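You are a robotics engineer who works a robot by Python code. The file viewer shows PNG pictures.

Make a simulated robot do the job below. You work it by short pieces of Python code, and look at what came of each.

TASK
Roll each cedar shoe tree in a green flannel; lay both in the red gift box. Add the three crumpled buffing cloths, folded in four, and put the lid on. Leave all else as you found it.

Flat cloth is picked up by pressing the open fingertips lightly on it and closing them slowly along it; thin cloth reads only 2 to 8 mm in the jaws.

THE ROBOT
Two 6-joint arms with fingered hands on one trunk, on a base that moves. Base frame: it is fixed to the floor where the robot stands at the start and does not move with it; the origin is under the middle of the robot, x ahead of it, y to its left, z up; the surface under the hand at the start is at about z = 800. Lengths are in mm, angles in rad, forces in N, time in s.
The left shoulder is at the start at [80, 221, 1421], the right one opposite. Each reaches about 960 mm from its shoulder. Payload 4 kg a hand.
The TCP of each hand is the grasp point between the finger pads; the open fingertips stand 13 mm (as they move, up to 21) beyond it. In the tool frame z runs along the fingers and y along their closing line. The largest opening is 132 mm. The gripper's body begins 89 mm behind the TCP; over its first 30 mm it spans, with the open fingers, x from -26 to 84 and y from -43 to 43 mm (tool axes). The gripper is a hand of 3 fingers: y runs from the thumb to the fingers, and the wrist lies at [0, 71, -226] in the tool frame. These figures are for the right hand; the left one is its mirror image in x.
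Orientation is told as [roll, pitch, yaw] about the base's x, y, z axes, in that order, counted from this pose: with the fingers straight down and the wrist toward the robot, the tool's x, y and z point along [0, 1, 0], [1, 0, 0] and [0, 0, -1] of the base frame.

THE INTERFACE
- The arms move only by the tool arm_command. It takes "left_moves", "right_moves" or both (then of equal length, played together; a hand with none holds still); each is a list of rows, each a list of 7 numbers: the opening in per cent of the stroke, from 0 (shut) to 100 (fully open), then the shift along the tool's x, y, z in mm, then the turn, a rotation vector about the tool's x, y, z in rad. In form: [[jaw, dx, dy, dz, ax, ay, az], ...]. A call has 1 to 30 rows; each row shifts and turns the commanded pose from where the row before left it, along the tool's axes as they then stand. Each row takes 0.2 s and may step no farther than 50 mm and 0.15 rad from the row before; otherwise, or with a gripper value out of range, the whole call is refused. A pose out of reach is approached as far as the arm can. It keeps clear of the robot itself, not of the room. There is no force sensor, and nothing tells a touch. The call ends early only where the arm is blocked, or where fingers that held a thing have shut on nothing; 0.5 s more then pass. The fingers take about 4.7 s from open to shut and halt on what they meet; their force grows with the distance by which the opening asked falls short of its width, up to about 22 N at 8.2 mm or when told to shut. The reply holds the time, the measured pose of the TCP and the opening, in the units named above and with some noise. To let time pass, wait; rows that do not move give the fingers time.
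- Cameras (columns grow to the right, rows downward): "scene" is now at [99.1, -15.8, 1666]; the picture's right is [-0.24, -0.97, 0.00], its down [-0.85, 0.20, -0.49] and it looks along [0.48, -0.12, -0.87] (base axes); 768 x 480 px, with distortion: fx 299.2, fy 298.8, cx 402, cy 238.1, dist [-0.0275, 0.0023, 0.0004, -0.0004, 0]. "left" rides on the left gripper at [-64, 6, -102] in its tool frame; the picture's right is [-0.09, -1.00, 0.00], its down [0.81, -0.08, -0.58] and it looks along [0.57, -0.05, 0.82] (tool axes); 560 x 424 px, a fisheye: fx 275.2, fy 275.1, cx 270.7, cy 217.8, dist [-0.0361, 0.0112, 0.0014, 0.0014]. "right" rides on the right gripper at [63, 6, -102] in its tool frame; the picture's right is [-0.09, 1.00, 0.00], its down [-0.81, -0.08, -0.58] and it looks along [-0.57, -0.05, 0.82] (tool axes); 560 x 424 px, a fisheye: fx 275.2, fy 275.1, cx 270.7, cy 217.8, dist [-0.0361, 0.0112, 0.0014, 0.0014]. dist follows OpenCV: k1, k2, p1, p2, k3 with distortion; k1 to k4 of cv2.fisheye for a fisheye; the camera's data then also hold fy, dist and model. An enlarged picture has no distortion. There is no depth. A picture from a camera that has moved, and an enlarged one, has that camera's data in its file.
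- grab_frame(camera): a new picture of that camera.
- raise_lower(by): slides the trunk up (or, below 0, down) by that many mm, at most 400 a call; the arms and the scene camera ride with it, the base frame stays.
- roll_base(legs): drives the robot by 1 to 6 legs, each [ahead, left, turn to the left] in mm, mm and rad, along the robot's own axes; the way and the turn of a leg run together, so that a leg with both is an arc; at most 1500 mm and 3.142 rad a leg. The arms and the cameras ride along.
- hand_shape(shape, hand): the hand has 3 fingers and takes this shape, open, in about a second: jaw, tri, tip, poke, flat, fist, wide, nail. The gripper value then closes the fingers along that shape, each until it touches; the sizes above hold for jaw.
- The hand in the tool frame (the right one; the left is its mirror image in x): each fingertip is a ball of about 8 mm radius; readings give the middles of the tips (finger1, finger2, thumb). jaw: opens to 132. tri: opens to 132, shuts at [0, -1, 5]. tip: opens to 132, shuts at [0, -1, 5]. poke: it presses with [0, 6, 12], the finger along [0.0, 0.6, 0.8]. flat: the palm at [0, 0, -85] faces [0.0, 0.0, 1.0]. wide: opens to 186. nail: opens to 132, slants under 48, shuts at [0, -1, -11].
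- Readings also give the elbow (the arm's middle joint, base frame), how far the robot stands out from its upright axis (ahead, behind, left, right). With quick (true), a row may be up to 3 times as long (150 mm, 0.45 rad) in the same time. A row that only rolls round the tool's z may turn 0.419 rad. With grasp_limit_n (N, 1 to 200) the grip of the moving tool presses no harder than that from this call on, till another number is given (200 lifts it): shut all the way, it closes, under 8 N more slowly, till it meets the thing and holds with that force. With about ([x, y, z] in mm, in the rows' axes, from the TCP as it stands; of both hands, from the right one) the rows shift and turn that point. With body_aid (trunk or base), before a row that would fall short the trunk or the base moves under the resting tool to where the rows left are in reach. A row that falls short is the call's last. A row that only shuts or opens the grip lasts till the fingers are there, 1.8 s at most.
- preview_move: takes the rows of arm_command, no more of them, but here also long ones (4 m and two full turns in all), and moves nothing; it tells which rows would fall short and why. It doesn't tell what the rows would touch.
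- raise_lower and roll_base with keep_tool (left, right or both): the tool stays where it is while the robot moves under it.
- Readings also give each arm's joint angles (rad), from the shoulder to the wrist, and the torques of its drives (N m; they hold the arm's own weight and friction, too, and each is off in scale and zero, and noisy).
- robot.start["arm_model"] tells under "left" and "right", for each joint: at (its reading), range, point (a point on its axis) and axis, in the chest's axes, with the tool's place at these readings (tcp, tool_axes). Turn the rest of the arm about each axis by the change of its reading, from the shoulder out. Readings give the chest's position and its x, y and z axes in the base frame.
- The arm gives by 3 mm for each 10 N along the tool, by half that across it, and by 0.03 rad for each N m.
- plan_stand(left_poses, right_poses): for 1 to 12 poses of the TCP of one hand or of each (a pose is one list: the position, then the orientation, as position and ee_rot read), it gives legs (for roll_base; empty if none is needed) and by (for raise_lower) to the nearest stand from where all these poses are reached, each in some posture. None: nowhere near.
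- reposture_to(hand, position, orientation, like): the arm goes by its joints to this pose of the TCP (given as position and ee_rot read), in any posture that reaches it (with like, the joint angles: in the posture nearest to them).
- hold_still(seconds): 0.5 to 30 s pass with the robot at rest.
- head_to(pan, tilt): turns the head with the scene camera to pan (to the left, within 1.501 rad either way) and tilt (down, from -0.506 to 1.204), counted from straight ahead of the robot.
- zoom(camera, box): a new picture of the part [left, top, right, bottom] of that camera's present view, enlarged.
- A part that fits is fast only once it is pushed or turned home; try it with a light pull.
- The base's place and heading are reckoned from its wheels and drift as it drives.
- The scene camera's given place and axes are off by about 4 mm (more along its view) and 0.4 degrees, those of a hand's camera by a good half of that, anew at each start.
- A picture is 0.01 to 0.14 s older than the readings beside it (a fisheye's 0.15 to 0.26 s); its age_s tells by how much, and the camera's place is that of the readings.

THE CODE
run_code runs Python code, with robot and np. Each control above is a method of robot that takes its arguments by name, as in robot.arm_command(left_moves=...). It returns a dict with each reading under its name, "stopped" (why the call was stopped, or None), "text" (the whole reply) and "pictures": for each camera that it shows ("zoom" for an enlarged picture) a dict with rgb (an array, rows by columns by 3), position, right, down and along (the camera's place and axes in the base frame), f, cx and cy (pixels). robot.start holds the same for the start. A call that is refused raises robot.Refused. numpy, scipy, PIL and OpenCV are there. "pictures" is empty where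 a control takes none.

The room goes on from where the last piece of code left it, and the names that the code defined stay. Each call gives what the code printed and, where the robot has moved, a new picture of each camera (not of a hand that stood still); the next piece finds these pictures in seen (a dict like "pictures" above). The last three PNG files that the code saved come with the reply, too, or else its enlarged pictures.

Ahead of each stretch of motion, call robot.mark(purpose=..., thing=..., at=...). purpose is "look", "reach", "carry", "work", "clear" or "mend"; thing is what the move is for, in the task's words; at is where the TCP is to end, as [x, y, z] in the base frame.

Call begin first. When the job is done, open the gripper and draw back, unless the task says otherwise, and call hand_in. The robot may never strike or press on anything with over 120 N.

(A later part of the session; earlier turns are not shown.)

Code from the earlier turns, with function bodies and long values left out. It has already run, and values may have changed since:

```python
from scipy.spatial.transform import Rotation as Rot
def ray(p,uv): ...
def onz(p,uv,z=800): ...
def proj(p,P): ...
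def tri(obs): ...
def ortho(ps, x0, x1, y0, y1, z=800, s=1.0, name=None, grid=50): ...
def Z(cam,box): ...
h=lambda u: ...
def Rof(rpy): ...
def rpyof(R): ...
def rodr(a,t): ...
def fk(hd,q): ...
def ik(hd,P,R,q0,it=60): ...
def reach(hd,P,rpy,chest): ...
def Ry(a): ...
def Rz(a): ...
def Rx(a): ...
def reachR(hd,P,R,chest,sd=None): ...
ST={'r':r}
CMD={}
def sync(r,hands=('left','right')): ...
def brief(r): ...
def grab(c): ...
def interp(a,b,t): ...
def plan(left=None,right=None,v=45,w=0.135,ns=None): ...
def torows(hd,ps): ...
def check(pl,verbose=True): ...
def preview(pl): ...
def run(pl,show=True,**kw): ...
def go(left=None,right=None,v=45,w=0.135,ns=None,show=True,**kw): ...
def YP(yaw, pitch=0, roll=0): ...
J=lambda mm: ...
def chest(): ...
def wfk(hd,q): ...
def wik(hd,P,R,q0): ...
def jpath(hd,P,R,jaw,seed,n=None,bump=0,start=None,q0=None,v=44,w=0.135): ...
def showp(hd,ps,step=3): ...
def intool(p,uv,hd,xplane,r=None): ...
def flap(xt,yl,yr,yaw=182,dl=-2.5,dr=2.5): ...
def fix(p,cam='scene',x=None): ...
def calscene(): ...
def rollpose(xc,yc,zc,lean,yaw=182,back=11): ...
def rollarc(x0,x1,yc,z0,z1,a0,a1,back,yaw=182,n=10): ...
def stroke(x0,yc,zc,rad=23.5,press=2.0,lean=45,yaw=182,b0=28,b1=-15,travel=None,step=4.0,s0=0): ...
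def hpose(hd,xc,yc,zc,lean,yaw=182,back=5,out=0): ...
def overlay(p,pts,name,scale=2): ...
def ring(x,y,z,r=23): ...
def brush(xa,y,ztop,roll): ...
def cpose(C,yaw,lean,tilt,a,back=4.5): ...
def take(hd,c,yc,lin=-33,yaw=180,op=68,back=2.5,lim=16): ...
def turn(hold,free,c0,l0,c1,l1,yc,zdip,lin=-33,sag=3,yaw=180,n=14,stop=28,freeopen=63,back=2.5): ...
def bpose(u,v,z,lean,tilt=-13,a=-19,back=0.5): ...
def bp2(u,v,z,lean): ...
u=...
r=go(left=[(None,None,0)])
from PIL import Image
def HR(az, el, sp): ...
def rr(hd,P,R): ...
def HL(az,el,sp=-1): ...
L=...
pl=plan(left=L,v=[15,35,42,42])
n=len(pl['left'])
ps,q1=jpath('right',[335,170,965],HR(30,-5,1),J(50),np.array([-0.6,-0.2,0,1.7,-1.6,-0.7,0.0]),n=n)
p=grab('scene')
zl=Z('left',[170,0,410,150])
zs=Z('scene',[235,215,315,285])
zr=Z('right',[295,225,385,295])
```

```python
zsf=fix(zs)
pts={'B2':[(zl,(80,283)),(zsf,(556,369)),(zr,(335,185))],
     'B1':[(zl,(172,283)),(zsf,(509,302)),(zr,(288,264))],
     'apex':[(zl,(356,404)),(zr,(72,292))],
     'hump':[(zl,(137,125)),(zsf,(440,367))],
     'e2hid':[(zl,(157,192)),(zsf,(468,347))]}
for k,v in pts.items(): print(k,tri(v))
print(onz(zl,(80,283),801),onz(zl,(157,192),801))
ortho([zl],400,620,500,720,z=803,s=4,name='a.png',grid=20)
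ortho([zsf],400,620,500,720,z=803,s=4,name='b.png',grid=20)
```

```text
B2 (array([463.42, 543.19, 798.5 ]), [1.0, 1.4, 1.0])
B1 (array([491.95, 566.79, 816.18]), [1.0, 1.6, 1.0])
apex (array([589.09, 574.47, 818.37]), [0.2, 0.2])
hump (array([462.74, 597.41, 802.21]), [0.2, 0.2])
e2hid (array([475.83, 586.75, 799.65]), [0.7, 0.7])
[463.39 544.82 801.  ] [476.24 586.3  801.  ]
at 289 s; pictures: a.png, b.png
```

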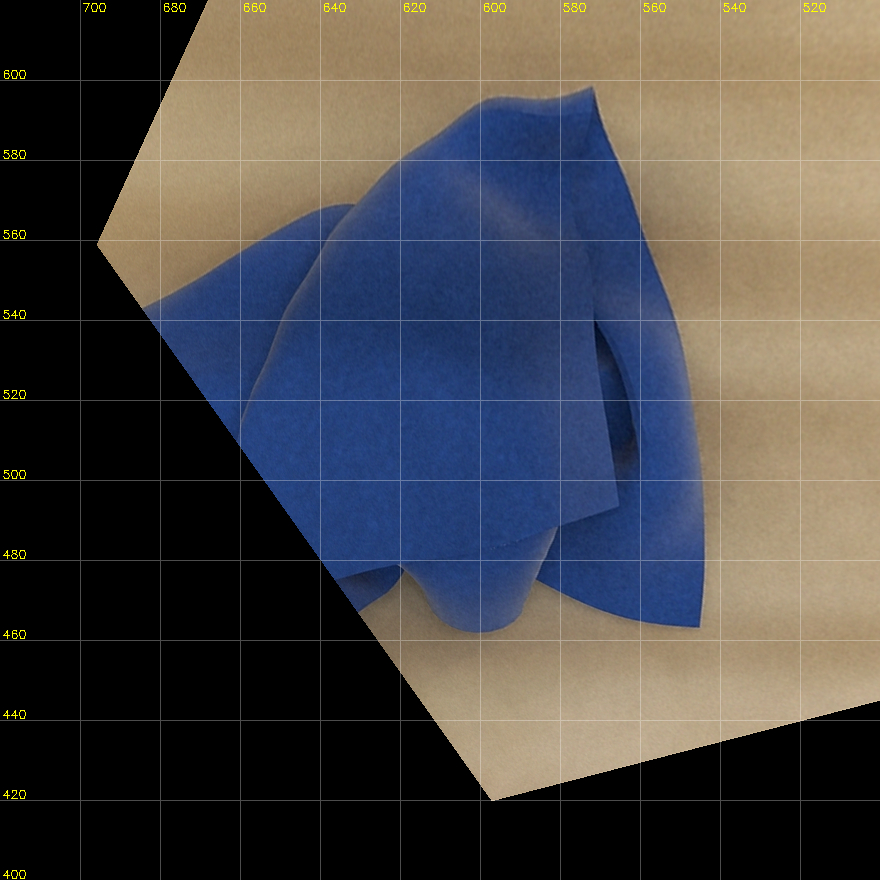

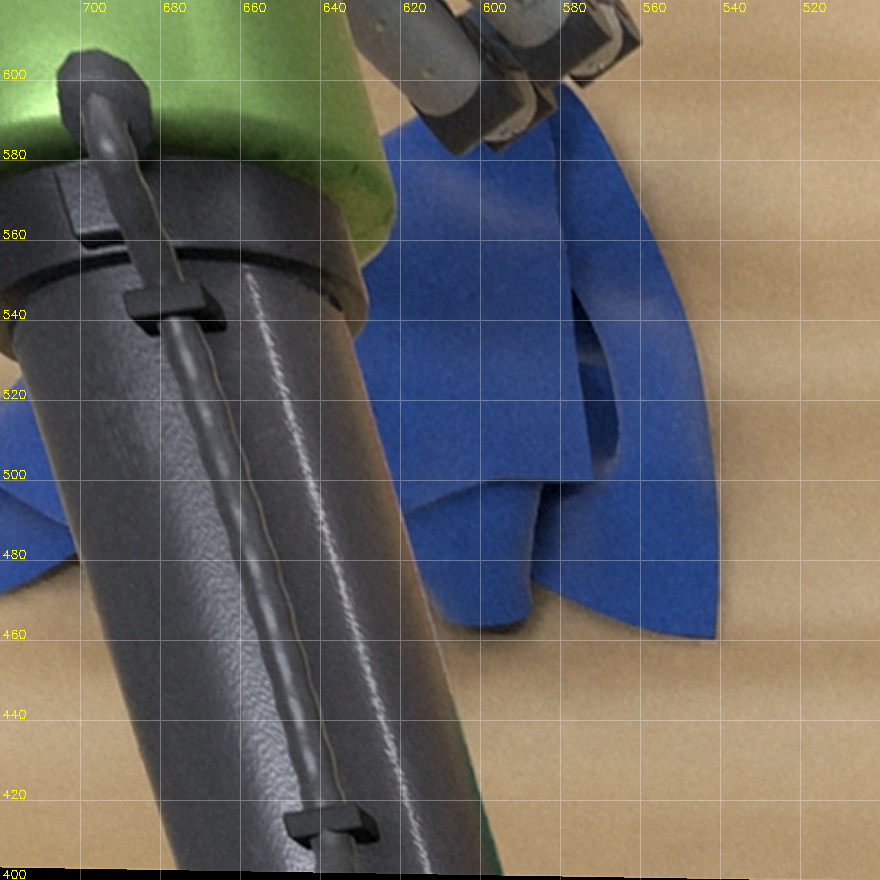

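```python
for yaw in (0,10,20,90,150,160,170,180,185,190,195,200):
    for roll in (0,-12):
        R=YP(yaw,-2,roll if yaw>90 else -roll)
        print(yaw,roll,[(np.round(q,2).tolist(),round(m,2)) for q,m in rr('left',[493,555,813],R)])
```

```text
0 0 []
0 -12 []
10 0 []
10 -12 []
20 0 []
20 -12 []
90 0 [([0.33, 0.69, 0.0, 0.64, 0.62, -1.58, 1.18], np.float64(0.43))]
90 -12 []
150 0 [([0.3, 0.43, 0.0, 1.08, 0.53, -1.09, 2.18], np.float64(0.82))]
150 -12 [([0.24, 0.33, 0.0, 1.23, 0.38, -0.97, 2.19], np.float64(0.81))]
160 0 [([0.29, 0.41, 0.0, 1.12, 0.44, -1.01, 2.38], np.float64(0.62))]
160 -12 [([0.21, 0.33, 0.0, 1.23, 0.24, -0.9, 2.43], np.float64(0.57))]
170 0 [([0.27, 0.39, 0.0, 1.15, 0.32, -0.95, 2.6], np.float64(0.4))]
170 -12 [([0.18, 0.34, 0.0, 1.22, 0.08, -0.87, 2.68], np.float64(0.32))]
180 0 [([0.25, 0.38, 0.0, 1.17, 0.19, -0.91, 2.84], np.float64(0.17))]
180 -12 [([0.16, 0.35, 0.0, 1.19, -0.09, -0.86, 2.95], np.float64(0.06))]
185 0 [([0.24, 0.38, 0.0, 1.17, 0.11, -0.89, 2.96], np.float64(0.04))]
185 -12 []
190 0 []
190 -12 []
195 0 []
195 -12 [([0.13, 0.39, 0.0, 1.14, -0.32, -0.9, -2.96], np.float64(0.04))]
200 0 [([0.21, 0.38, 0.0, 1.17, -0.12, -0.9, -2.95], np.float64(0.05))]
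200 -12 [([0.12, 0.41, 0.0, 1.11, -0.39, -0.93, -2.84], np.float64(0.16))]
at 289 s; pictures: none, as the robot has not moved
```

```python
sync(ST['r'])
robot.mark(purpose='mend',thing='blue buffing cloth',at=[574,592,815])
go(left=[([566,586,880],YP(208,3,3),J(45)),([574,592,845],YP(208,1,0),J(45)),([574,592,816],YP(208,1,0),J(45))],v=[35,25,12],ns=[5,2,3])
pl_=grab('left');Image.fromarray(pl_['rgb']).resize((1120,848),Image.LANCZOS).save('l.png')
```

```text
t=291.1 stopped=None base=[-148.1, 210.1, -0.013] chest=[-149.9, 212.2, 1421.0]
 left: p=[573.4, 592.0, 818.0] rot=[-0.002, 0.016, -2.653] w=45.2 q=[0.222, 0.672, 0.0, 0.691, -0.288, -0.689, -2.707]
    err=[-0.6  0.   2. ] tips=[[-12.1, 30.6, 5.1], [12.4, 29.4, 4.9], [0.3, -32.4, 3.3]] tq=[-0.38, 15.68, 1.0, 7.12, -0.12, 0.87, 0.14]
 right: p=[324.5, 156.1, 964.4] rot=[-0.452, 0.223, 2.543] w=57.3 q=[-0.55, -0.208, 0.0, 2.187, -0.658, -1.194, -1.894]
    err=[-1.1 -0.6  0.4] tips=[[11.7, 36.2, 5.8], [-12.4, 37.1, 5.9], [1.0, -38.0, 4.1]] tq=[-0.32, 7.49, -2.21, 6.29, -0.44, 0.66, -0.08]
at 291 s; pictures: scene, left, l.png
```

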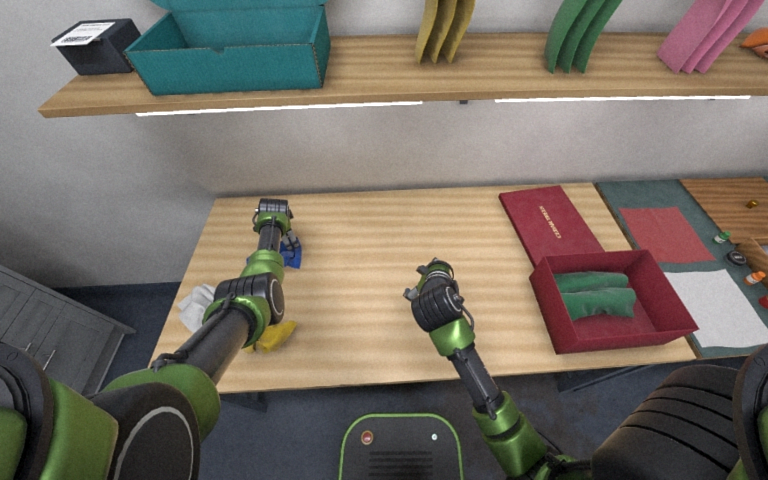

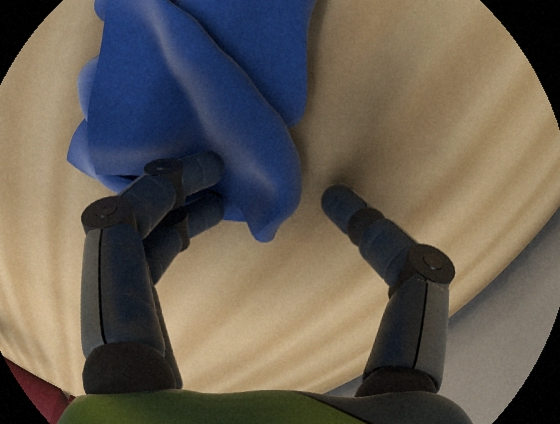

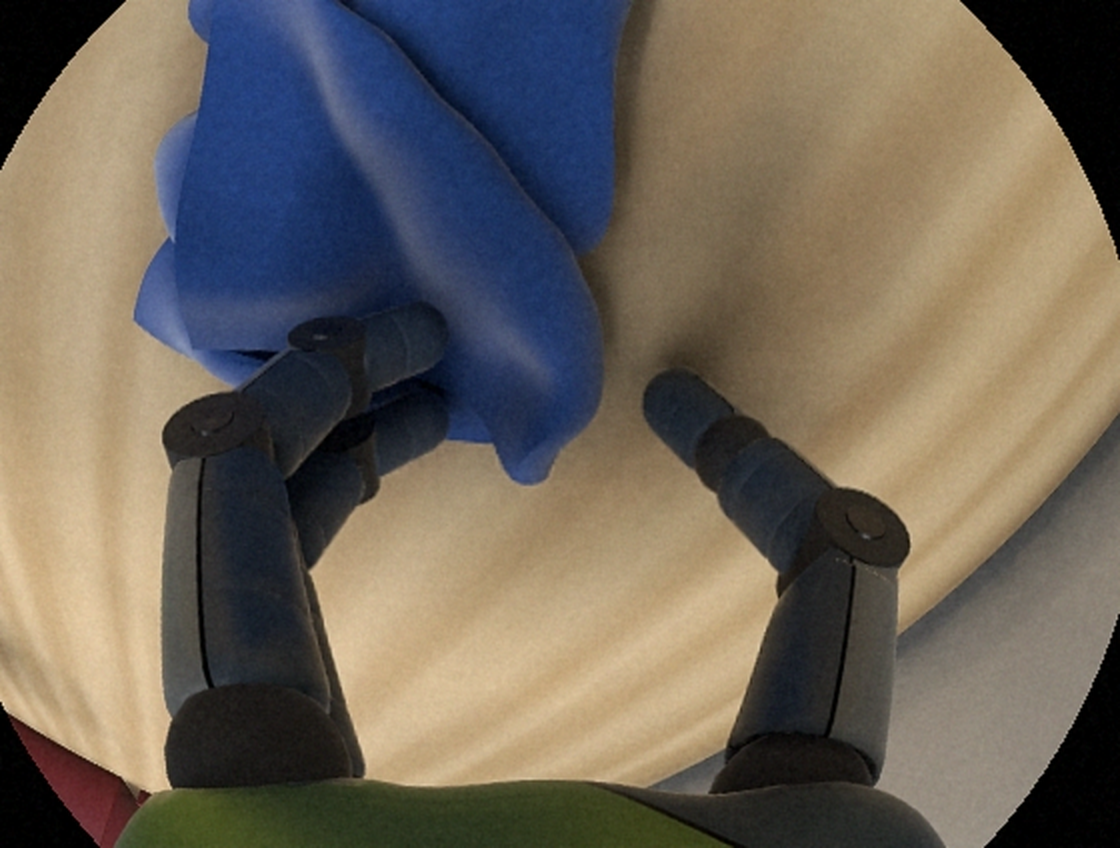

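```python
go(left=[([572,591,816],None,J(w)) for w in (38,31,24,18,12)]+[(None,None,0)],grasp_limit_n=18)
pl_=grab('left');Image.fromarray(pl_['rgb']).resize((1120,848),Image.LANCZOS).save('l.png')
```

```text
t=293.7 stopped=None base=[-148.1, 210.1, -0.013] chest=[-149.3, 212.5, 1420.9]
 left: p=[571.4, 590.9, 816.3] rot=[-0.002, 0.017, -2.651] w=12.1 q=[0.222, 0.658, 0.0, 0.714, -0.286, -0.695, -2.707]
    err=[-0.6 -0.1  0.3] tips=[[-12.0, 10.8, 2.9], [12.1, 9.0, 2.3], [0.3, -6.9, -0.1]] tq=[0.05, 16.56, 1.01, 7.98, -0.24, 0.79, 0.01]
 right: p=[325.0, 156.3, 964.3] rot=[-0.45, 0.222, 2.543] w=57.3 q=[-0.55, -0.208, 0.0, 2.187, -0.658, -1.194, -1.894]
    err=[-0.6 -0.4  0.3] tips=[[11.7, 36.2, 5.8], [-12.4, 37.1, 5.9], [1.0, -38.0, 4.1]] tq=[-0.08, 7.6, -1.99, 6.55, -0.48, 0.57, -0.07]
at 294 s; pictures: scene, left, l.png
```

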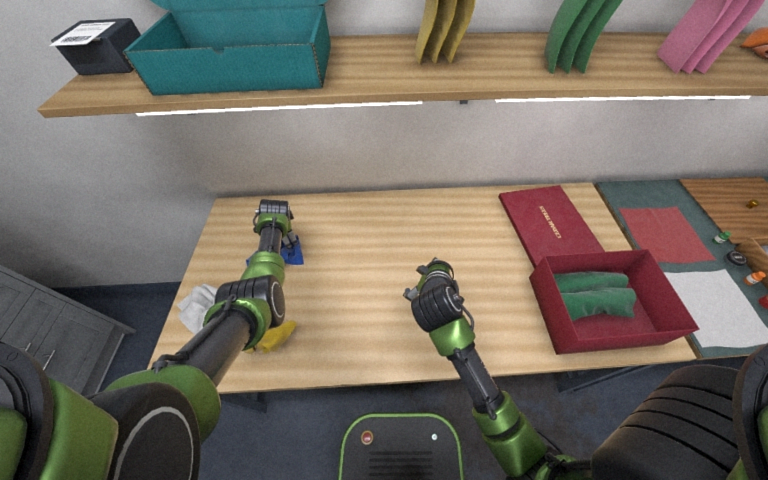

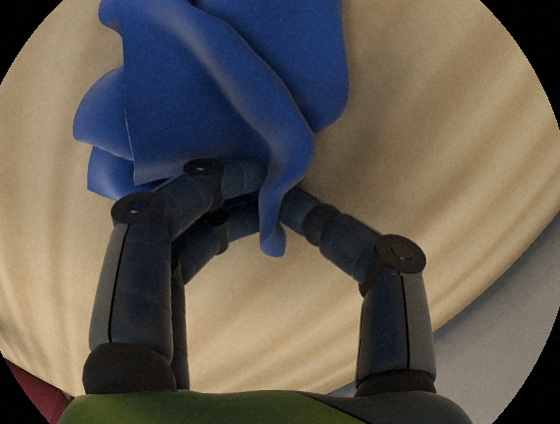

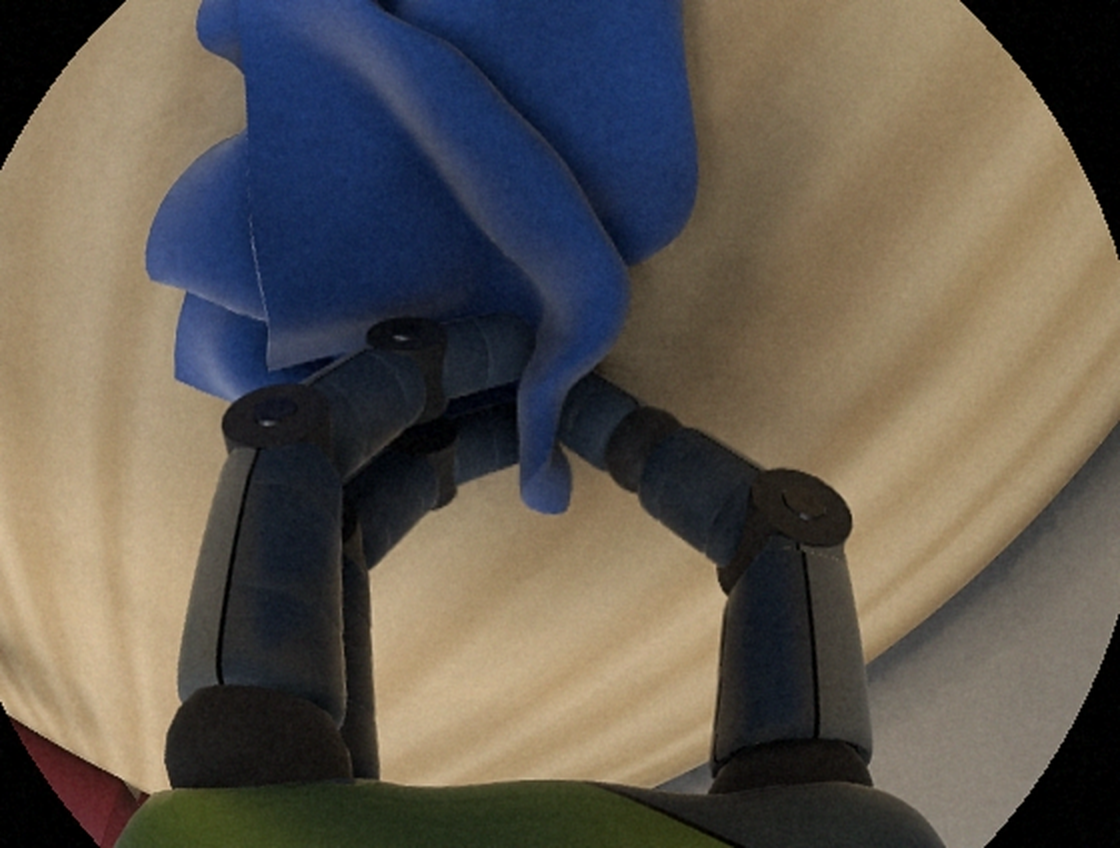

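```python
L=[([565,586,860],None,None),([520,530,960],YP(208,8,12),None),([470,400,1090],YP(205,10,35),None),([450,260,1225],YP(205,10,55),None)]
pl=plan(left=L,v=[12,30,40,40]);n=len(pl['left'])
ps,q1=jpath('right',[335,170,965],HR(30,-5,1),J(50),np.array([-0.6,-0.2,0,1.7,-1.6,-0.7,0.0]),n=n-4)
pl['right']=[list(CMD['right'])]*(n-len(ps))+ps
assert check(pl)
robot.mark(purpose='carry',thing='blue buffing cloth',at=[450,260,1225])
r=run(pl)
r=robot.hold_still(seconds=0.8);ST['r']=r
p=grab('scene');u=proj(fix(p),np.array([[450,260,1080.]]))[0];print(u)
zs=Z('scene',[int(u[0]-80),int(u[1]-80),int(u[0]+80),int(u[1]+80)])
pr=grab('right');pl_=grab('left')
Image.fromarray(zs['rgb']).save('z.png')
```

```text
left 19 rows; least margin 0.21 (5, 6) max dq 0.18 end q [-0.11  0.29  0.    2.28  0.16 -1.33 -2.21] highest joint near shelf 1123
right 19 rows; least margin 0.39 (0, 3) max dq 0.15 end q [-0.63 -0.41  0.    1.86 -1.59 -0.79  0.04] highest joint near shelf 0
t=299.1 stopped=None base=[-148.1, 210.1, -0.013] chest=[-150.2, 211.8, 1420.9]
 left: p=[449.1, 260.4, 1224.6] rot=[0.956, 0.176, -2.709] w=7.8 q=[-0.11, 0.29, 0.0, 2.286, 0.164, -1.34, -2.218]
    err=[-0.9  0.4 -0.4] tips=[[-11.6, 7.8, 3.4], [11.9, 6.6, 2.7], [0.1, -5.4, 0.3]] tq=[0.22, 10.7, 0.94, 6.73, 0.1, 1.21, 0.15]
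 right: p=[334.8, 169.4, 965.2] rot=[-1.483, -0.002, 2.094] w=50.3 q=[-0.634, -0.415, 0.0, 1.871, -1.588, -0.798, 0.04]
    err=[-0.2 -0.6  0.2] tips=[[11.9, 33.2, 5.1], [-11.8, 33.1, 5.2], [0.1, -33.9, 4.0]] tq=[-0.48, 3.42, -2.24, 7.16, -0.58, -0.08, -0.02]
[378.02 217.27]
at 300 s; pictures: scene, right, left, z.png
```

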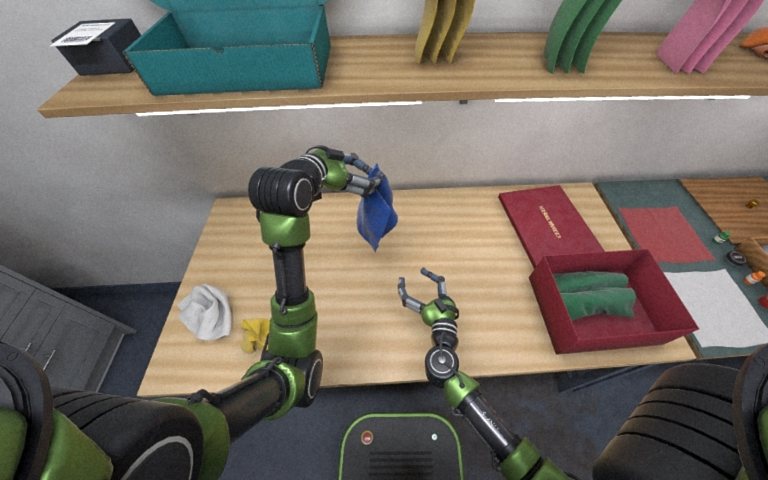

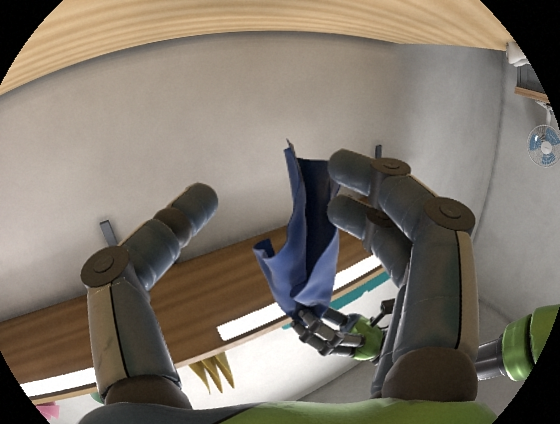

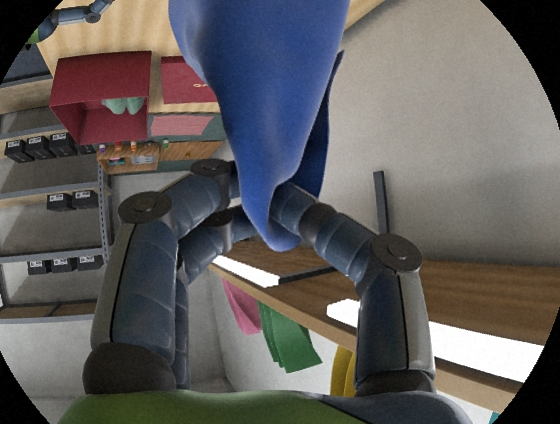

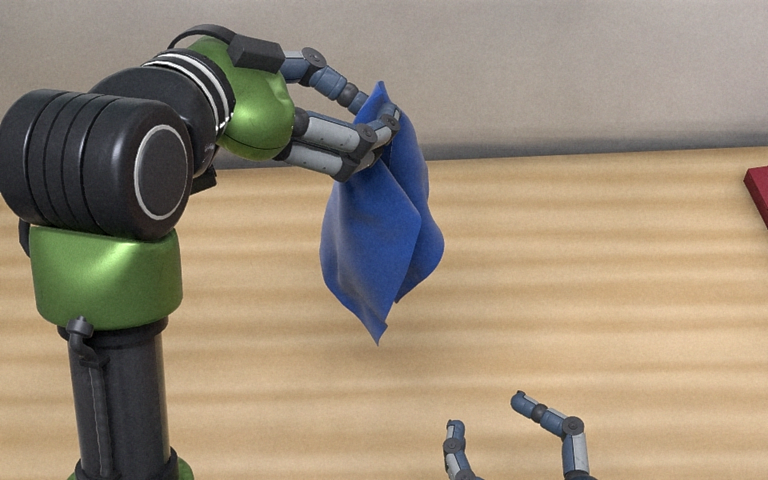

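```python
zs=Z('scene',[335,158,420,258]);zr=Z('right',[200,125,400,335]);zl=Z('left',[150,0,400,260])
Image.fromarray(zs['rgb']).resize((1536,960),Image.LANCZOS).save('a.png');Image.fromarray(zr['rgb']).resize((1120,1120),Image.LANCZOS).save('b.png')
```

```text
at 302 s; pictures: a.png, b.png
```

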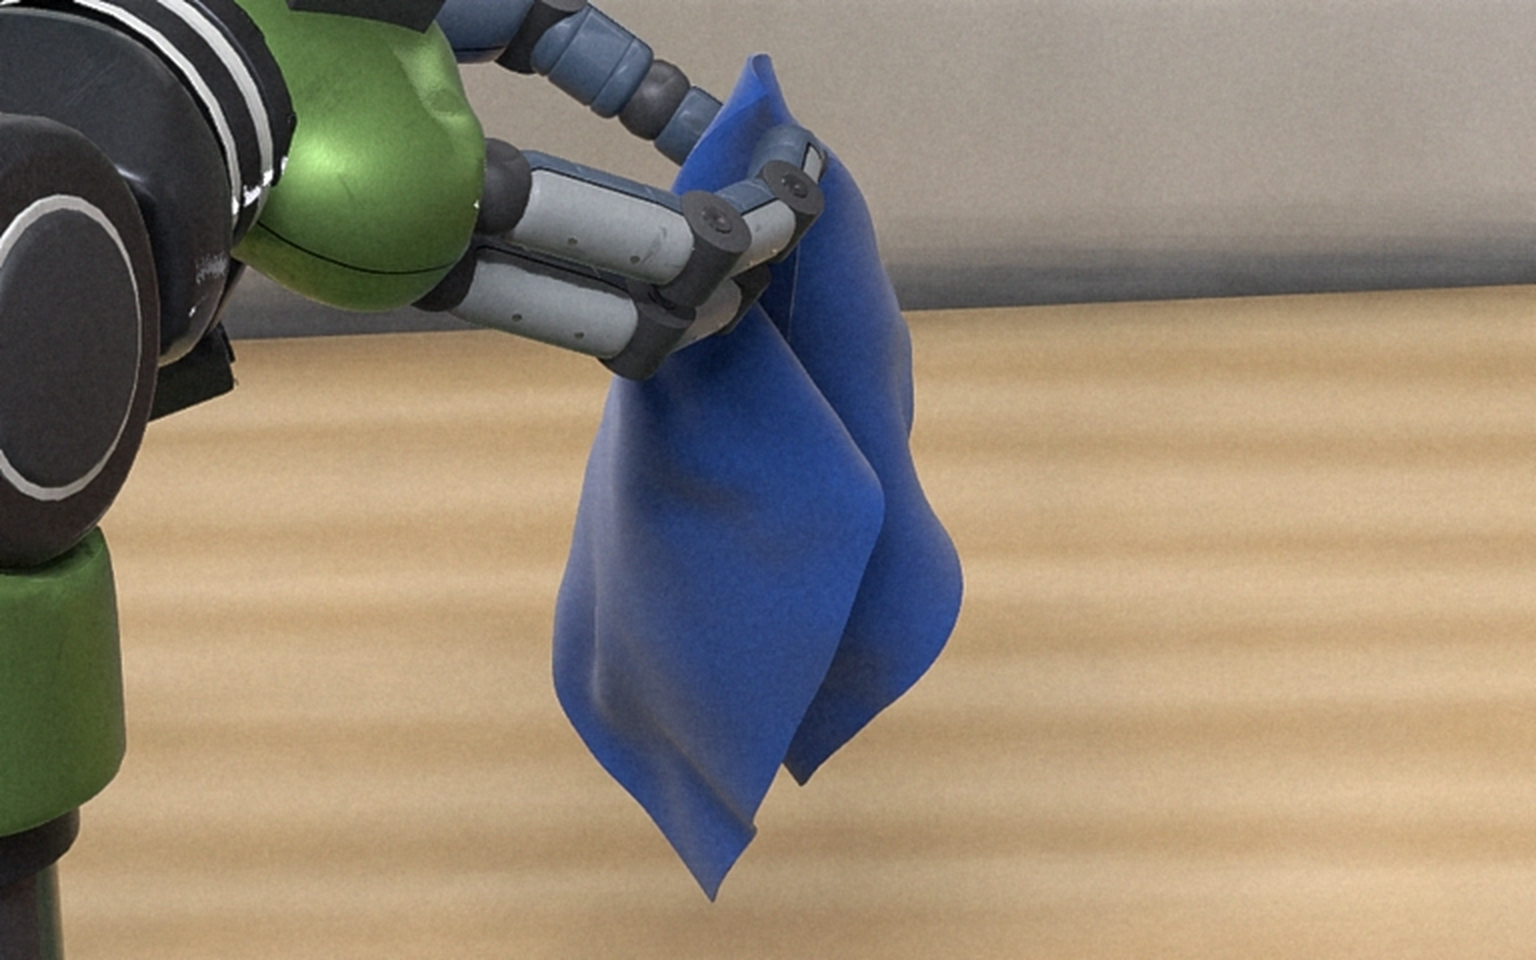

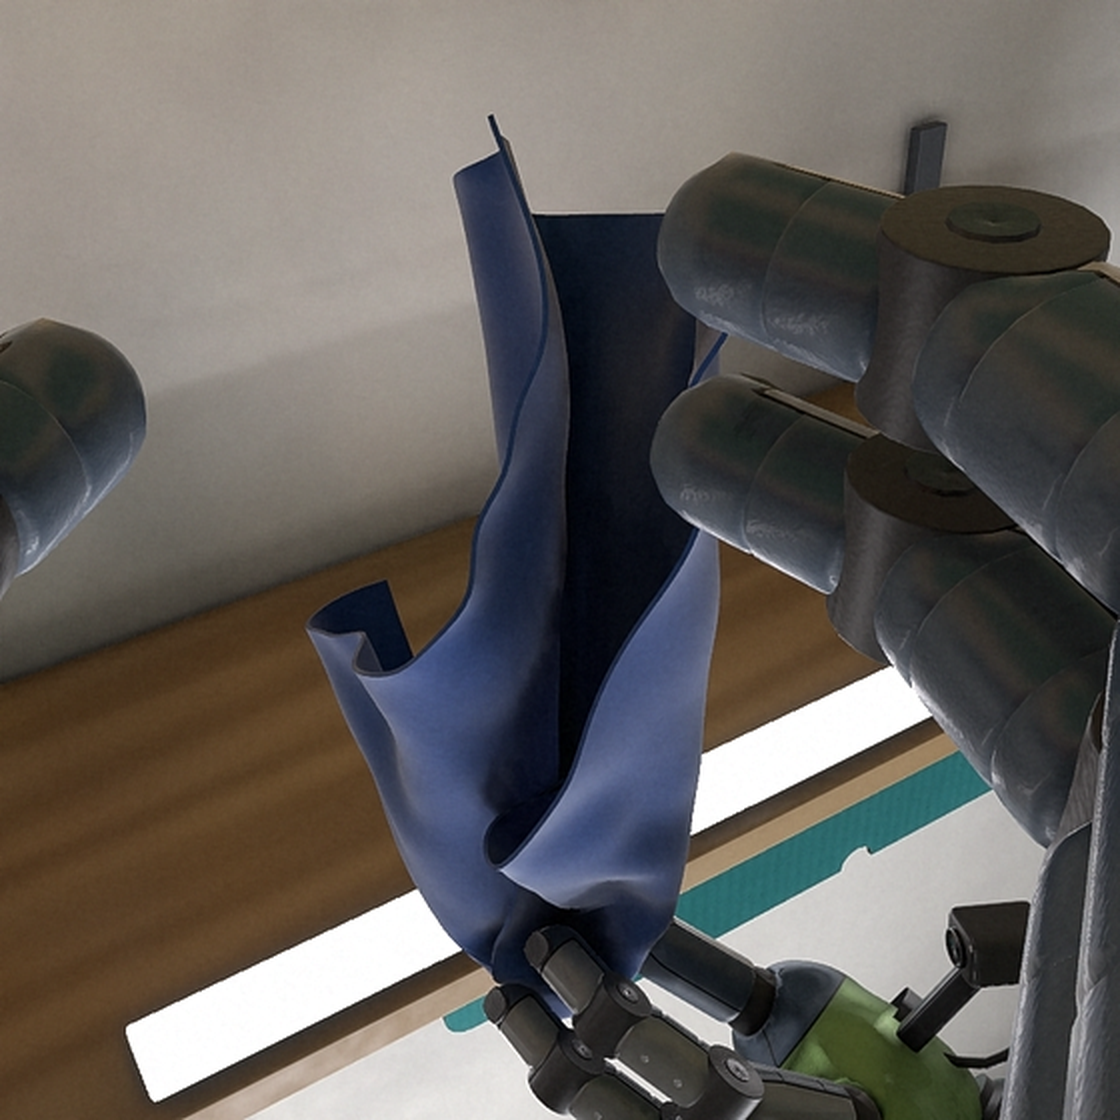

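```python
zsf=fix(zs)
h=lambda a:(a[0]/2,a[1]/2)
for nm,s in (('A',(803,785)),('B',(713,902))):
    print(nm,tri([(zsf,h(s)),(zr,h((491,115)))]))
def epi(pa,uv,pb,zs_):
    return [(z,(proj(pb,np.array([onz(pa,uv,z)]))[0]*2).round()) for z in zs_]
for s in ((803,785),(713,902),(962,585),(755,830),(782,762),(884,505),(553,660)):
    print(s,[(z,u.tolist()) for z,u in epi(zsf,h(s),zr,(960,990,1020,1050,1080,1110,1140))])
```

```text
A (array([453.5 , 258.69, 973.99]), [0.9, 0.9])
B (array([430.51, 267.84, 965.49]), [19.8, 19.8])
(803, 785) [(960, [455.0, 37.0]), (990, [513.0, 209.0]), (1020, [573.0, 384.0]), (1050, [634.0, 562.0]), (1080, [696.0, 744.0]), (1110, [759.0, 930.0]), (1140, [824.0, 1120.0])]
(713, 902) [(960, [698.0, 39.0]), (990, [753.0, 227.0]), (1020, [810.0, 417.0]), (1050, [867.0, 610.0]), (1080, [924.0, 806.0]), (1110, [983.0, 1004.0]), (1140, [1042.0, 1206.0])]
(962, 585) [(960, [98.0, 36.0]), (990, [158.0, 184.0]), (1020, [220.0, 336.0]), (1050, [284.0, 493.0]), (1080, [350.0, 654.0]), (1110, [418.0, 821.0]), (1140, [489.0, 993.0])]
(755, 830) [(960, [561.0, 34.0]), (990, [618.0, 211.0]), (1020, [676.0, 390.0]), (1050, [734.0, 573.0]), (1080, [794.0, 760.0]), (1110, [855.0, 950.0]), (1140, [917.0, 1143.0])]
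(782, 762) [(960, [460.0, 27.0]), (990, [516.0, 192.0]), (1020, [573.0, 362.0]), (1050, [632.0, 535.0]), (1080, [692.0, 713.0]), (1110, [754.0, 894.0]), (1140, [817.0, 1080.0])]
(884, 505) [(960, [149.0, 4.0]), (990, [202.0, 136.0]), (1020, [256.0, 274.0]), (1050, [313.0, 416.0]), (1080, [371.0, 564.0]), (1110, [432.0, 718.0]), (1140, [495.0, 877.0])]
(553, 660) [(960, [616.0, -42.0]), (990, [658.0, 95.0]), (1020, [702.0, 237.0]), (1050, [747.0, 385.0]), (1080, [794.0, 537.0]), (1110, [842.0, 695.0]), (1140, [892.0, 859.0])]
at 302 s; pictures: none, as the robot has not moved
```

```python
def match(pa,uv,pb,poly,zr_=(940,1200)):
    # 3D point on ray of pa whose projection is nearest to polyline in pb
    poly=np.array(poly,float);dense=np.concatenate([np.linspace(poly[i],poly[i+1],30) for i in range(len(poly)-1)])
    zz=np.linspace(*zr_,521);P=np.array([onz(pa,uv,z) for z in zz]);U=proj(pb,P)
    d=np.linalg.norm(U[:,None]-dense[None],axis=2).min(1);i=d.argmin();return P[i],round(d[i],1)
ne=np.array([(491,115),(515,180),(540,260),(548,320),(530,390),(503,470),(478,540),(468,600),(430,650),(385,675)])/2
for s in ((830,757),(870,722),(920,678),(950,635)): print(s,match(zsf,h(s),zr,ne))
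print(tri([(zsf,h((782,762))),(zr,h((500,152)))]))
for z in (970,990,1010): print(onz(zsf,h((713,902)),z))
print(zr['position'])
```

```text
(830, 757) (array([ 427.27,  246.94, 1025.  ]), np.float64(0.4))
(870, 722) (array([ 424.81,  234.99, 1044.5 ]), np.float64(0.6))
(920, 678) (array([ 422.53,  220.76, 1067.  ]), np.float64(0.4))
(950, 635) (array([ 429.57,  212.55, 1076.5 ]), np.float64(0.4))
(array([456.57, 263.63, 982.67]), [0.2, 0.2])
[415.14 283.69 970.  ]
[402.07 281.53 990.  ]
[ 389.01  279.38 1010.  ]
[238.4 121.  910.6]
at 302 s; pictures: none, as the robot has not moved
```

```python
sync(ST['r'],['right'])
G=np.array([455,260.5,994.]);Rg=HR(33,5,1);d=Rg[:,2]
robot.mark(purpose='reach',thing='blue buffing cloth',at=G.tolist())
go(right=[(G-45*d,Rg,J(26)),(G,Rg,J(26))],v=[30,12],ns=[5,4])
zs=Z('scene',[345,200,420,280]);zr=Z('right',[170,100,390,320])
Image.fromarray(zs['rgb']).save('a.png');Image.fromarray(zr['rgb']).resize((840,840),Image.LANCZOS).save('b.png')
```

```text
t=304.8 stopped=None base=[-148.1, 210.1, -0.013] chest=[-149.2, 212.4, 1420.9]
 left: p=[449.8, 260.7, 1224.7] rot=[0.956, 0.175, -2.709] w=7.4 q=[-0.112, 0.291, 0.0, 2.288, 0.162, -1.342, -2.218]
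    err=[-0.2  0.7 -0.3] tips=[[-11.6, 7.8, 3.4], [11.9, 6.6, 2.7], [0.1, -5.4, 0.3]] tq=[0.01, 10.4, 0.98, 7.07, 0.17, 1.16, 0.16]
 right: p=[454.2, 261.6, 994.8] rot=[-1.66, 0.002, 2.149] w=24.6 q=[-0.614, -0.028, 0.0, 1.506, -1.778, -0.745, 0.274]
    err=[-0.8  1.1  0.8] tips=[[12.6, 20.5, 4.5], [-11.5, 20.8, 4.0], [-0.2, -23.2, 3.5]] tq=[-0.44, 11.99, -2.39, 7.18, -0.49, -0.35, 0.01]
at 305 s; pictures: scene, right, a.png, b.png
```

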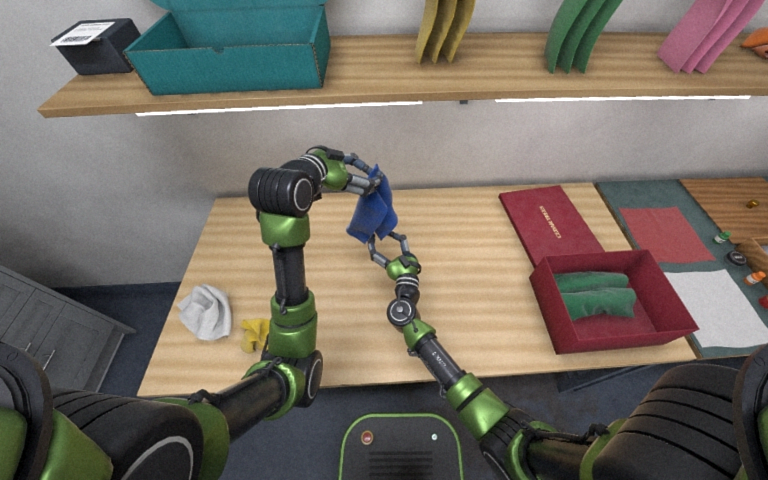

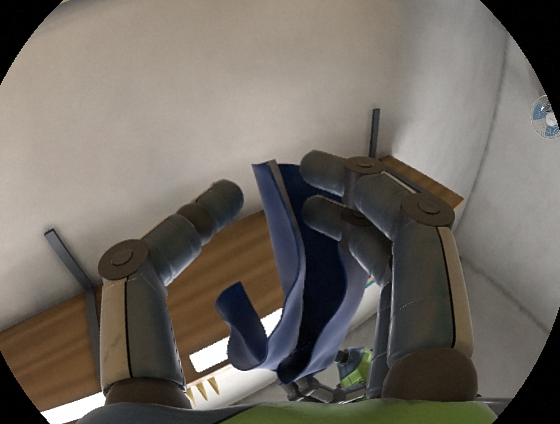

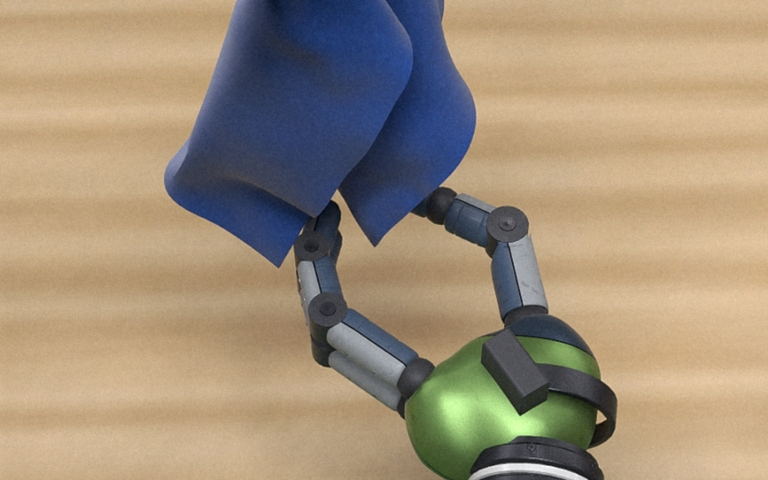

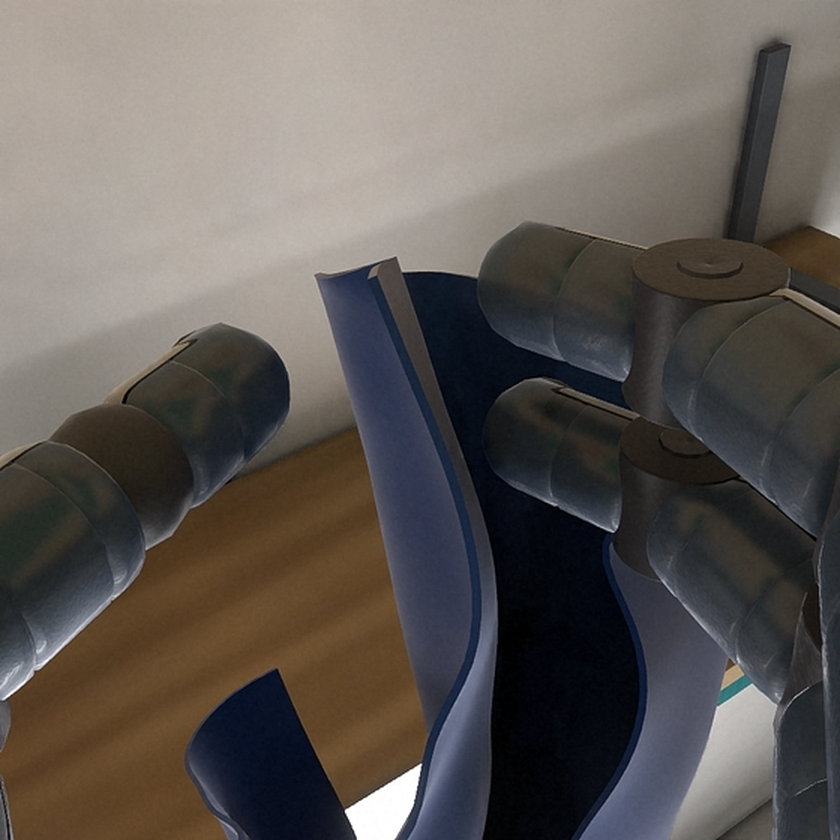

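```python
zsf=fix(zs)
A,e=tri([(zsf,(375,247)),(zr,(370/1.5,270/1.5))]);print(A,e)
P=np.array(ST['r']['right_position']);R=Rof(ST['r']['right_ee_rot'])
print('tool',R.T@(A-P))
ne=np.array([(370,270),(400,345),(445,450),(470,540),(478,610),(465,670),(432,735),(415,810)])/1.5
for s in ((395,228),(415,207),(440,185),(465,160)):
    Q,e=match(zsf,s,zr,ne);print(s,Q,e,R.T@(Q-P))
```

```text
[449.99 259.27 972.47] [0.8, 0.8]
tool [21.81  0.4  -6.77]
(395, 228) [ 424.38  246.19 1024.  ] 0.9 [-32.07   3.33 -30.65]
(415, 207) [ 426.34  236.79 1037.  ] 34.2 [-45.31  -5.64 -32.99]
(440, 185) [ 432.7   225.55 1044.5 ] 98.1 [-52.82 -18.54 -33.14]
(465, 160) [ 438.71  214.35 1054.5 ] 156.8 [-62.86 -31.23 -33.33]
at 305 s; pictures: none, as the robot has not moved
```

```python
G2=G+np.array([-2,-1,3])
go(right=[(G2,None,J(19)),(None,None,J(13)),(None,None,0)],grasp_limit_n=16)
zs=Z('scene',[345,200,420,280]);zr=Z('right',[170,100,390,320])
Image.fromarray(zs['rgb']).save('a.png');Image.fromarray(zr['rgb']).resize((840,840),Image.LANCZOS).save('b.png')
```

```text
t=307.7 stopped=None base=[-148.1, 210.1, -0.013] chest=[-149.5, 212.2, 1420.9]
 left: p=[449.6, 260.5, 1224.8] rot=[0.956, 0.175, -2.709] w=7.4 q=[-0.112, 0.291, 0.0, 2.288, 0.162, -1.342, -2.218]
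    err=[-0.4  0.5 -0.2] tips=[[-11.6, 7.8, 3.4], [11.9, 6.6, 2.7], [0.1, -5.4, 0.3]] tq=[0.1, 10.69, 1.06, 6.82, 0.11, 1.2, 0.15]
 right: p=[452.1, 260.1, 997.4] rot=[-1.66, 0.0, 2.149] w=0.0 q=[-0.614, -0.037, 0.0, 1.522, -1.77, -0.744, 0.262]
    err=[-0.9  0.6  0.4] tips=[[12.5, 6.0, 5.2], [-12.4, 3.9, 5.9], [0.2, -7.1, 4.3]] tq=[0.06, 10.78, -2.11, 6.94, -0.61, -0.2, -0.02]
at 308 s; pictures: scene, right, a.png, b.png
```

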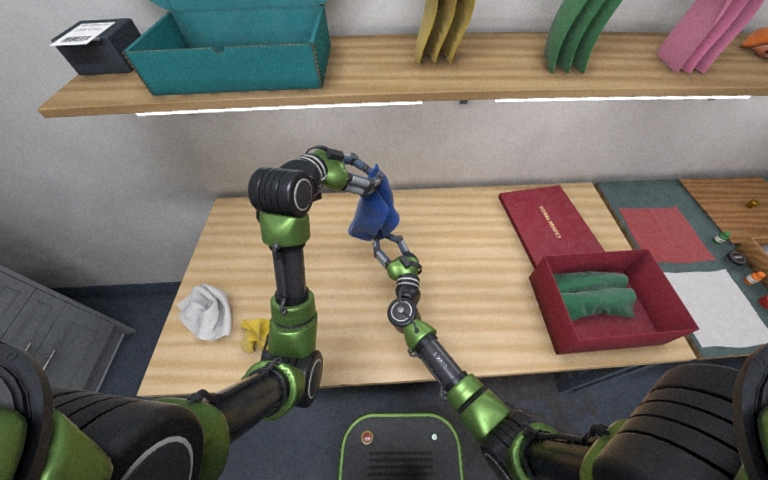

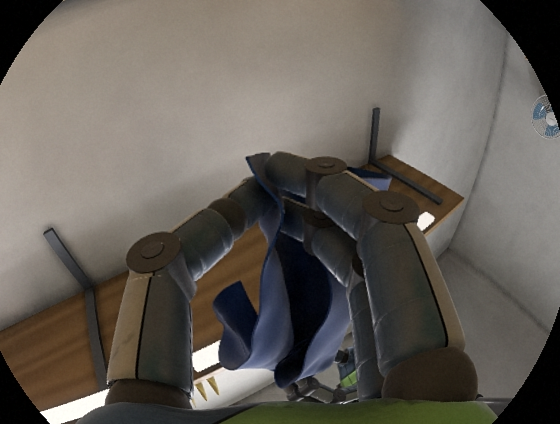

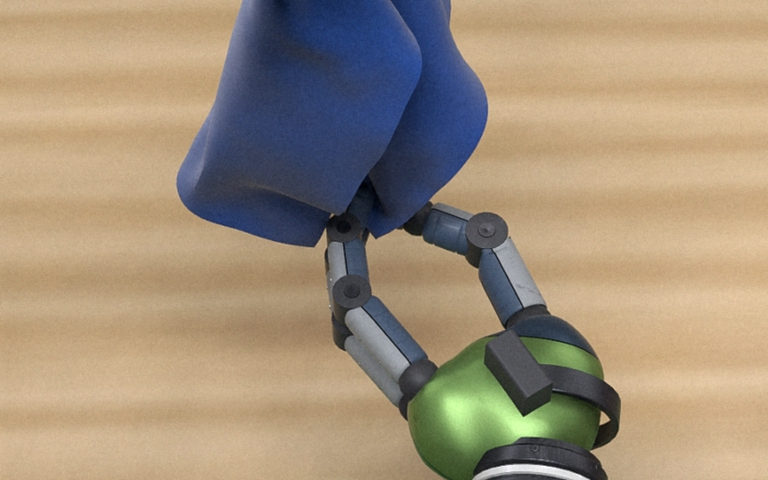

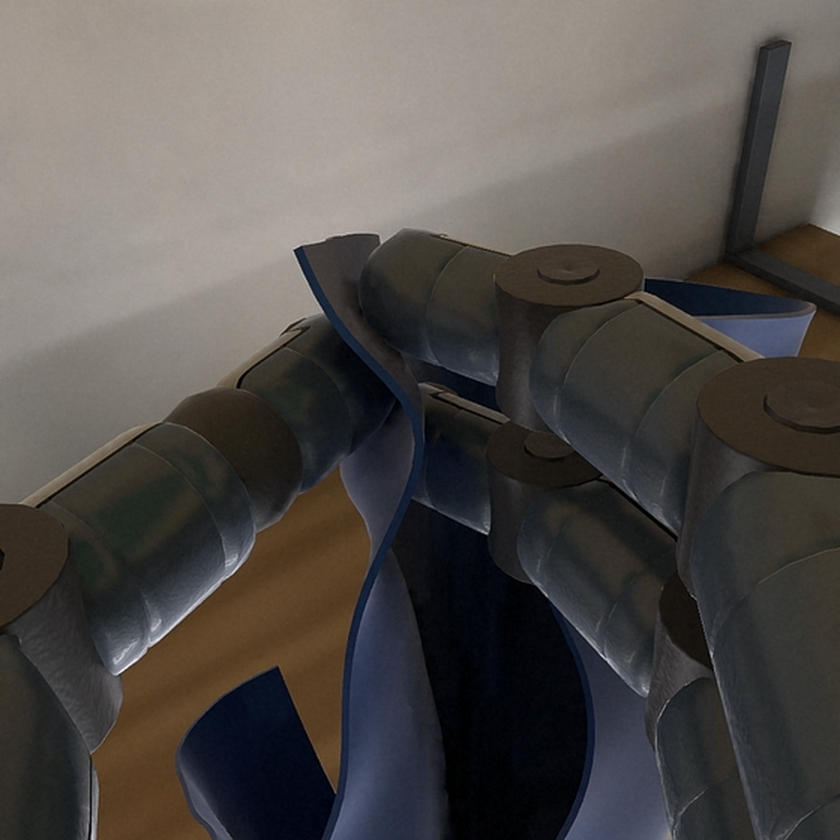

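```python
def spl(way,n):
    # smooth path through way=[(P,R,jaw),...] (first = start), n rows, eased
    from scipy.interpolate import CubicSpline,PchipInterpolator
    from scipy.spatial.transform import RotationSpline
    P=np.array([w[0] for w in way],float);Rs=Rot.from_matrix(np.array([w[1] for w in way]));Jw=np.array([w[2] for w in way],float)
    t=np.linspace(0,1,len(way));s=np.arange(1,n+1)/n
    s=0.5*s+0.5*(0.5-0.5*np.cos(np.pi*s))
    Pp=CubicSpline(t,P,bc_type='natural')(s);Rr=RotationSpline(t,Rs)(s).as_matrix();Jj=np.interp(s,t,Jw)
    return [[Pp[i],Rr[i],float(Jj[i])] for i in range(n)]
def steps(hd,ps):
    a=[CMD[hd]]+ps
    return max(np.linalg.norm(a[i+1][0]-a[i][0]) for i in range(len(ps))).round(1),round(max(np.linalg.norm(Rot.from_matrix(a[i][1].T@a[i+1][1]).as_rotvec()) for i in range(len(ps))),3)
def qs(hd,ps,step=2):
    q=np.array(ST['r'][hd+'_joint angles'])
    for i,p in enumerate(ps):
        q,e=wik(hd,p[0],p[1],q)
        if i%step==0 or i==len(ps)-1: print(hd,i,p[0].round(),q.round(2),round(e,1),'wrist',wfk(hd,q)[2][4].round())
WR=[CMD['right'],([450,190,1030],YP(132,8,-62),0),([445,160,1100],YP(148,20,-32),0),([440,180,1165],YP(160,28,-5),0)]
WL=[CMD['left'],([450,330,1185],YP(208,10,55),0),([448,355,1100],YP(215,8,58),0),([445,315,1020],YP(225,5,65),0)]
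pl={'right':spl(WR,18),'left':spl(WL,18)}
print(steps('right',pl['right']),steps('left',pl['left']));check(pl);qs('right',pl['right']);qs('left',pl['left'],4)
print([round(np.linalg.norm(a[0]-b[0])) for a,b in zip(pl['right'],pl['left'])])
```

```text
(np.float64(17.0), np.float64(0.126)) (np.float64(19.9), np.float64(0.038))
right 18 rows; least margin 0.4 (11, 3) max dq 0.32 end q [-0.59  0.38  0.    2.09 -0.78 -1.48 -2.56] highest joint near shelf 0
left 18 rows; least margin 0.28 (2, 3) max dq 0.09 end q [-0.08 -0.16  0.    2.03 -0.13 -0.57 -1.8 ] highest joint near shelf 0
right 0 [453. 252. 999.] [-0.59 -0.05  0.    1.57 -1.68 -0.69  0.13] 0.0 wrist [226. 186. 990.]
right 2 [ 452.  233. 1005.] [-0.52 -0.09  0.    1.72 -1.38 -0.61 -0.3 ] 0.1 wrist [ 228.  161. 1028.]
right 4 [ 451.  209. 1016.] [-0.45 -0.1   0.    1.88 -0.94 -0.63 -0.91] 0.1 wrist [ 235.  136. 1078.]
right 6 [ 450.  186. 1034.] [-0.38 -0.06  0.    2.01 -0.6  -0.79 -1.47] 0.1 wrist [ 248.  117. 1136.]
right 8 [ 448.  168. 1063.] [-0.36  0.02  0.    2.11 -0.46 -1.   -1.87] 0.0 wrist [ 261.  112. 1196.]
right 10 [ 445.  160. 1094.] [-0.38  0.12  0.    2.15 -0.46 -1.19 -2.15] 0.0 wrist [ 269.  124. 1247.]
right 12 [ 443.  162. 1122.] [-0.44  0.22  0.    2.16 -0.55 -1.33 -2.33] 0.0 wrist [ 272.  152. 1285.]
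right 14 [ 442.  170. 1143.] [-0.51  0.3   0.    2.13 -0.66 -1.41 -2.44] 0.0 wrist [ 274.  183. 1309.]
right 16 [ 440.  177. 1159.] [-0.57  0.36  0.    2.1  -0.75 -1.46 -2.53] 0.0 wrist [ 275.  209. 1325.]
right 17 [ 440.  180. 1165.] [-0.59  0.38  0.    2.09 -0.78 -1.48 -2.56] 0.3 wrist [ 275.  219. 1331.]
left 0 [ 450.  267. 1222.] [-0.09  0.28  0.    2.28  0.18 -1.33 -2.22] 0.1 wrist [ 288.  395. 1338.]
left 4 [ 450.  311. 1202.] [ 0.01  0.23  0.    2.28  0.25 -1.28 -2.28] 0.2 wrist [ 284.  434. 1317.]
left 8 [ 449.  351. 1146.] [ 0.1   0.1   0.    2.23  0.3  -1.12 -2.33] 0.0 wrist [ 276.  465. 1259.]
left 12 [ 447.  348. 1073.] [ 0.06 -0.06  0.    2.14  0.21 -0.82 -2.21] 0.0 wrist [ 260.  450. 1176.]
left 16 [ 445.  320. 1027.] [-0.06 -0.15  0.    2.04 -0.06 -0.6  -1.88] 0.0 wrist [ 247.  411. 1118.]
left 17 [ 445.  315. 1020.] [-0.08 -0.16  0.    2.03 -0.13 -0.57 -1.8 ] 0.0 wrist [ 245.  404. 1109.]
[224, 220, 216, 214, 212, 210, 208, 204, 200, 198, 196, 194, 192, 190, 190, 192, 195, 198]
at 308 s; pictures: none, as the robot has not moved
```

```python
WR=[CMD['right'],([450,190,1030],YP(130,6,-68),0),([445,160,1100],YP(142,16,-45),0),([440,185,1165],YP(152,22,-28),0)]
pl={'right':spl(WR,18),'left':spl(WL,18)}
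assert check(pl)
robot.mark(purpose='work',thing='blue buffing cloth',at=[440,185,1165])
r=run(pl)
zs=Z('scene',[340,160,450,270]);zr=Z('right',[170,100,390,320])
Image.fromarray(zs['rgb']).save('a.png');Image.fromarray(zr['rgb']).resize((840,840),Image.LANCZOS).save('b.png')
```

```text
right 18 rows; least margin 0.35 (14, 3) max dq 0.29 end q [-0.46  0.29  0.    2.21 -0.5  -1.4  -2.33] highest joint near shelf 0
left 18 rows; least margin 0.28 (2, 3) max dq 0.09 end q [-0.08 -0.16  0.    2.03 -0.13 -0.57 -1.8 ] highest joint near shelf 0
t=311.8 stopped=None base=[-148.1, 210.1, -0.013] chest=[-149.6, 212.6, 1420.9]
 left: p=[444.0, 315.3, 1019.7] rot=[1.131, 0.087, -2.365] w=7.0 q=[-0.077, -0.164, 0.0, 2.037, -0.106, -0.576, -1.826]
    err=[-1.   0.3 -0.3] tips=[[-11.6, 7.8, 3.4], [11.9, 6.6, 2.7], [0.1, -5.4, 0.3]] tq=[0.09, 4.81, 0.98, 9.04, -0.15, 1.13, 0.11]
 right: p=[439.0, 186.0, 1164.8] rot=[-0.49, 0.387, 2.651] w=0.0 q=[-0.471, 0.283, 0.0, 2.218, -0.511, -1.405, -2.327]
    err=[-1.   1.  -0.2] tips=[[12.5, 6.0, 5.2], [-12.4, 3.9, 5.9], [-0.4, -5.7, 4.9]] tq=[0.02, 16.05, -2.26, 5.39, -0.41, 0.92, -0.15]
at 312 s; pictures: scene, right, left, a.png, b.png
```

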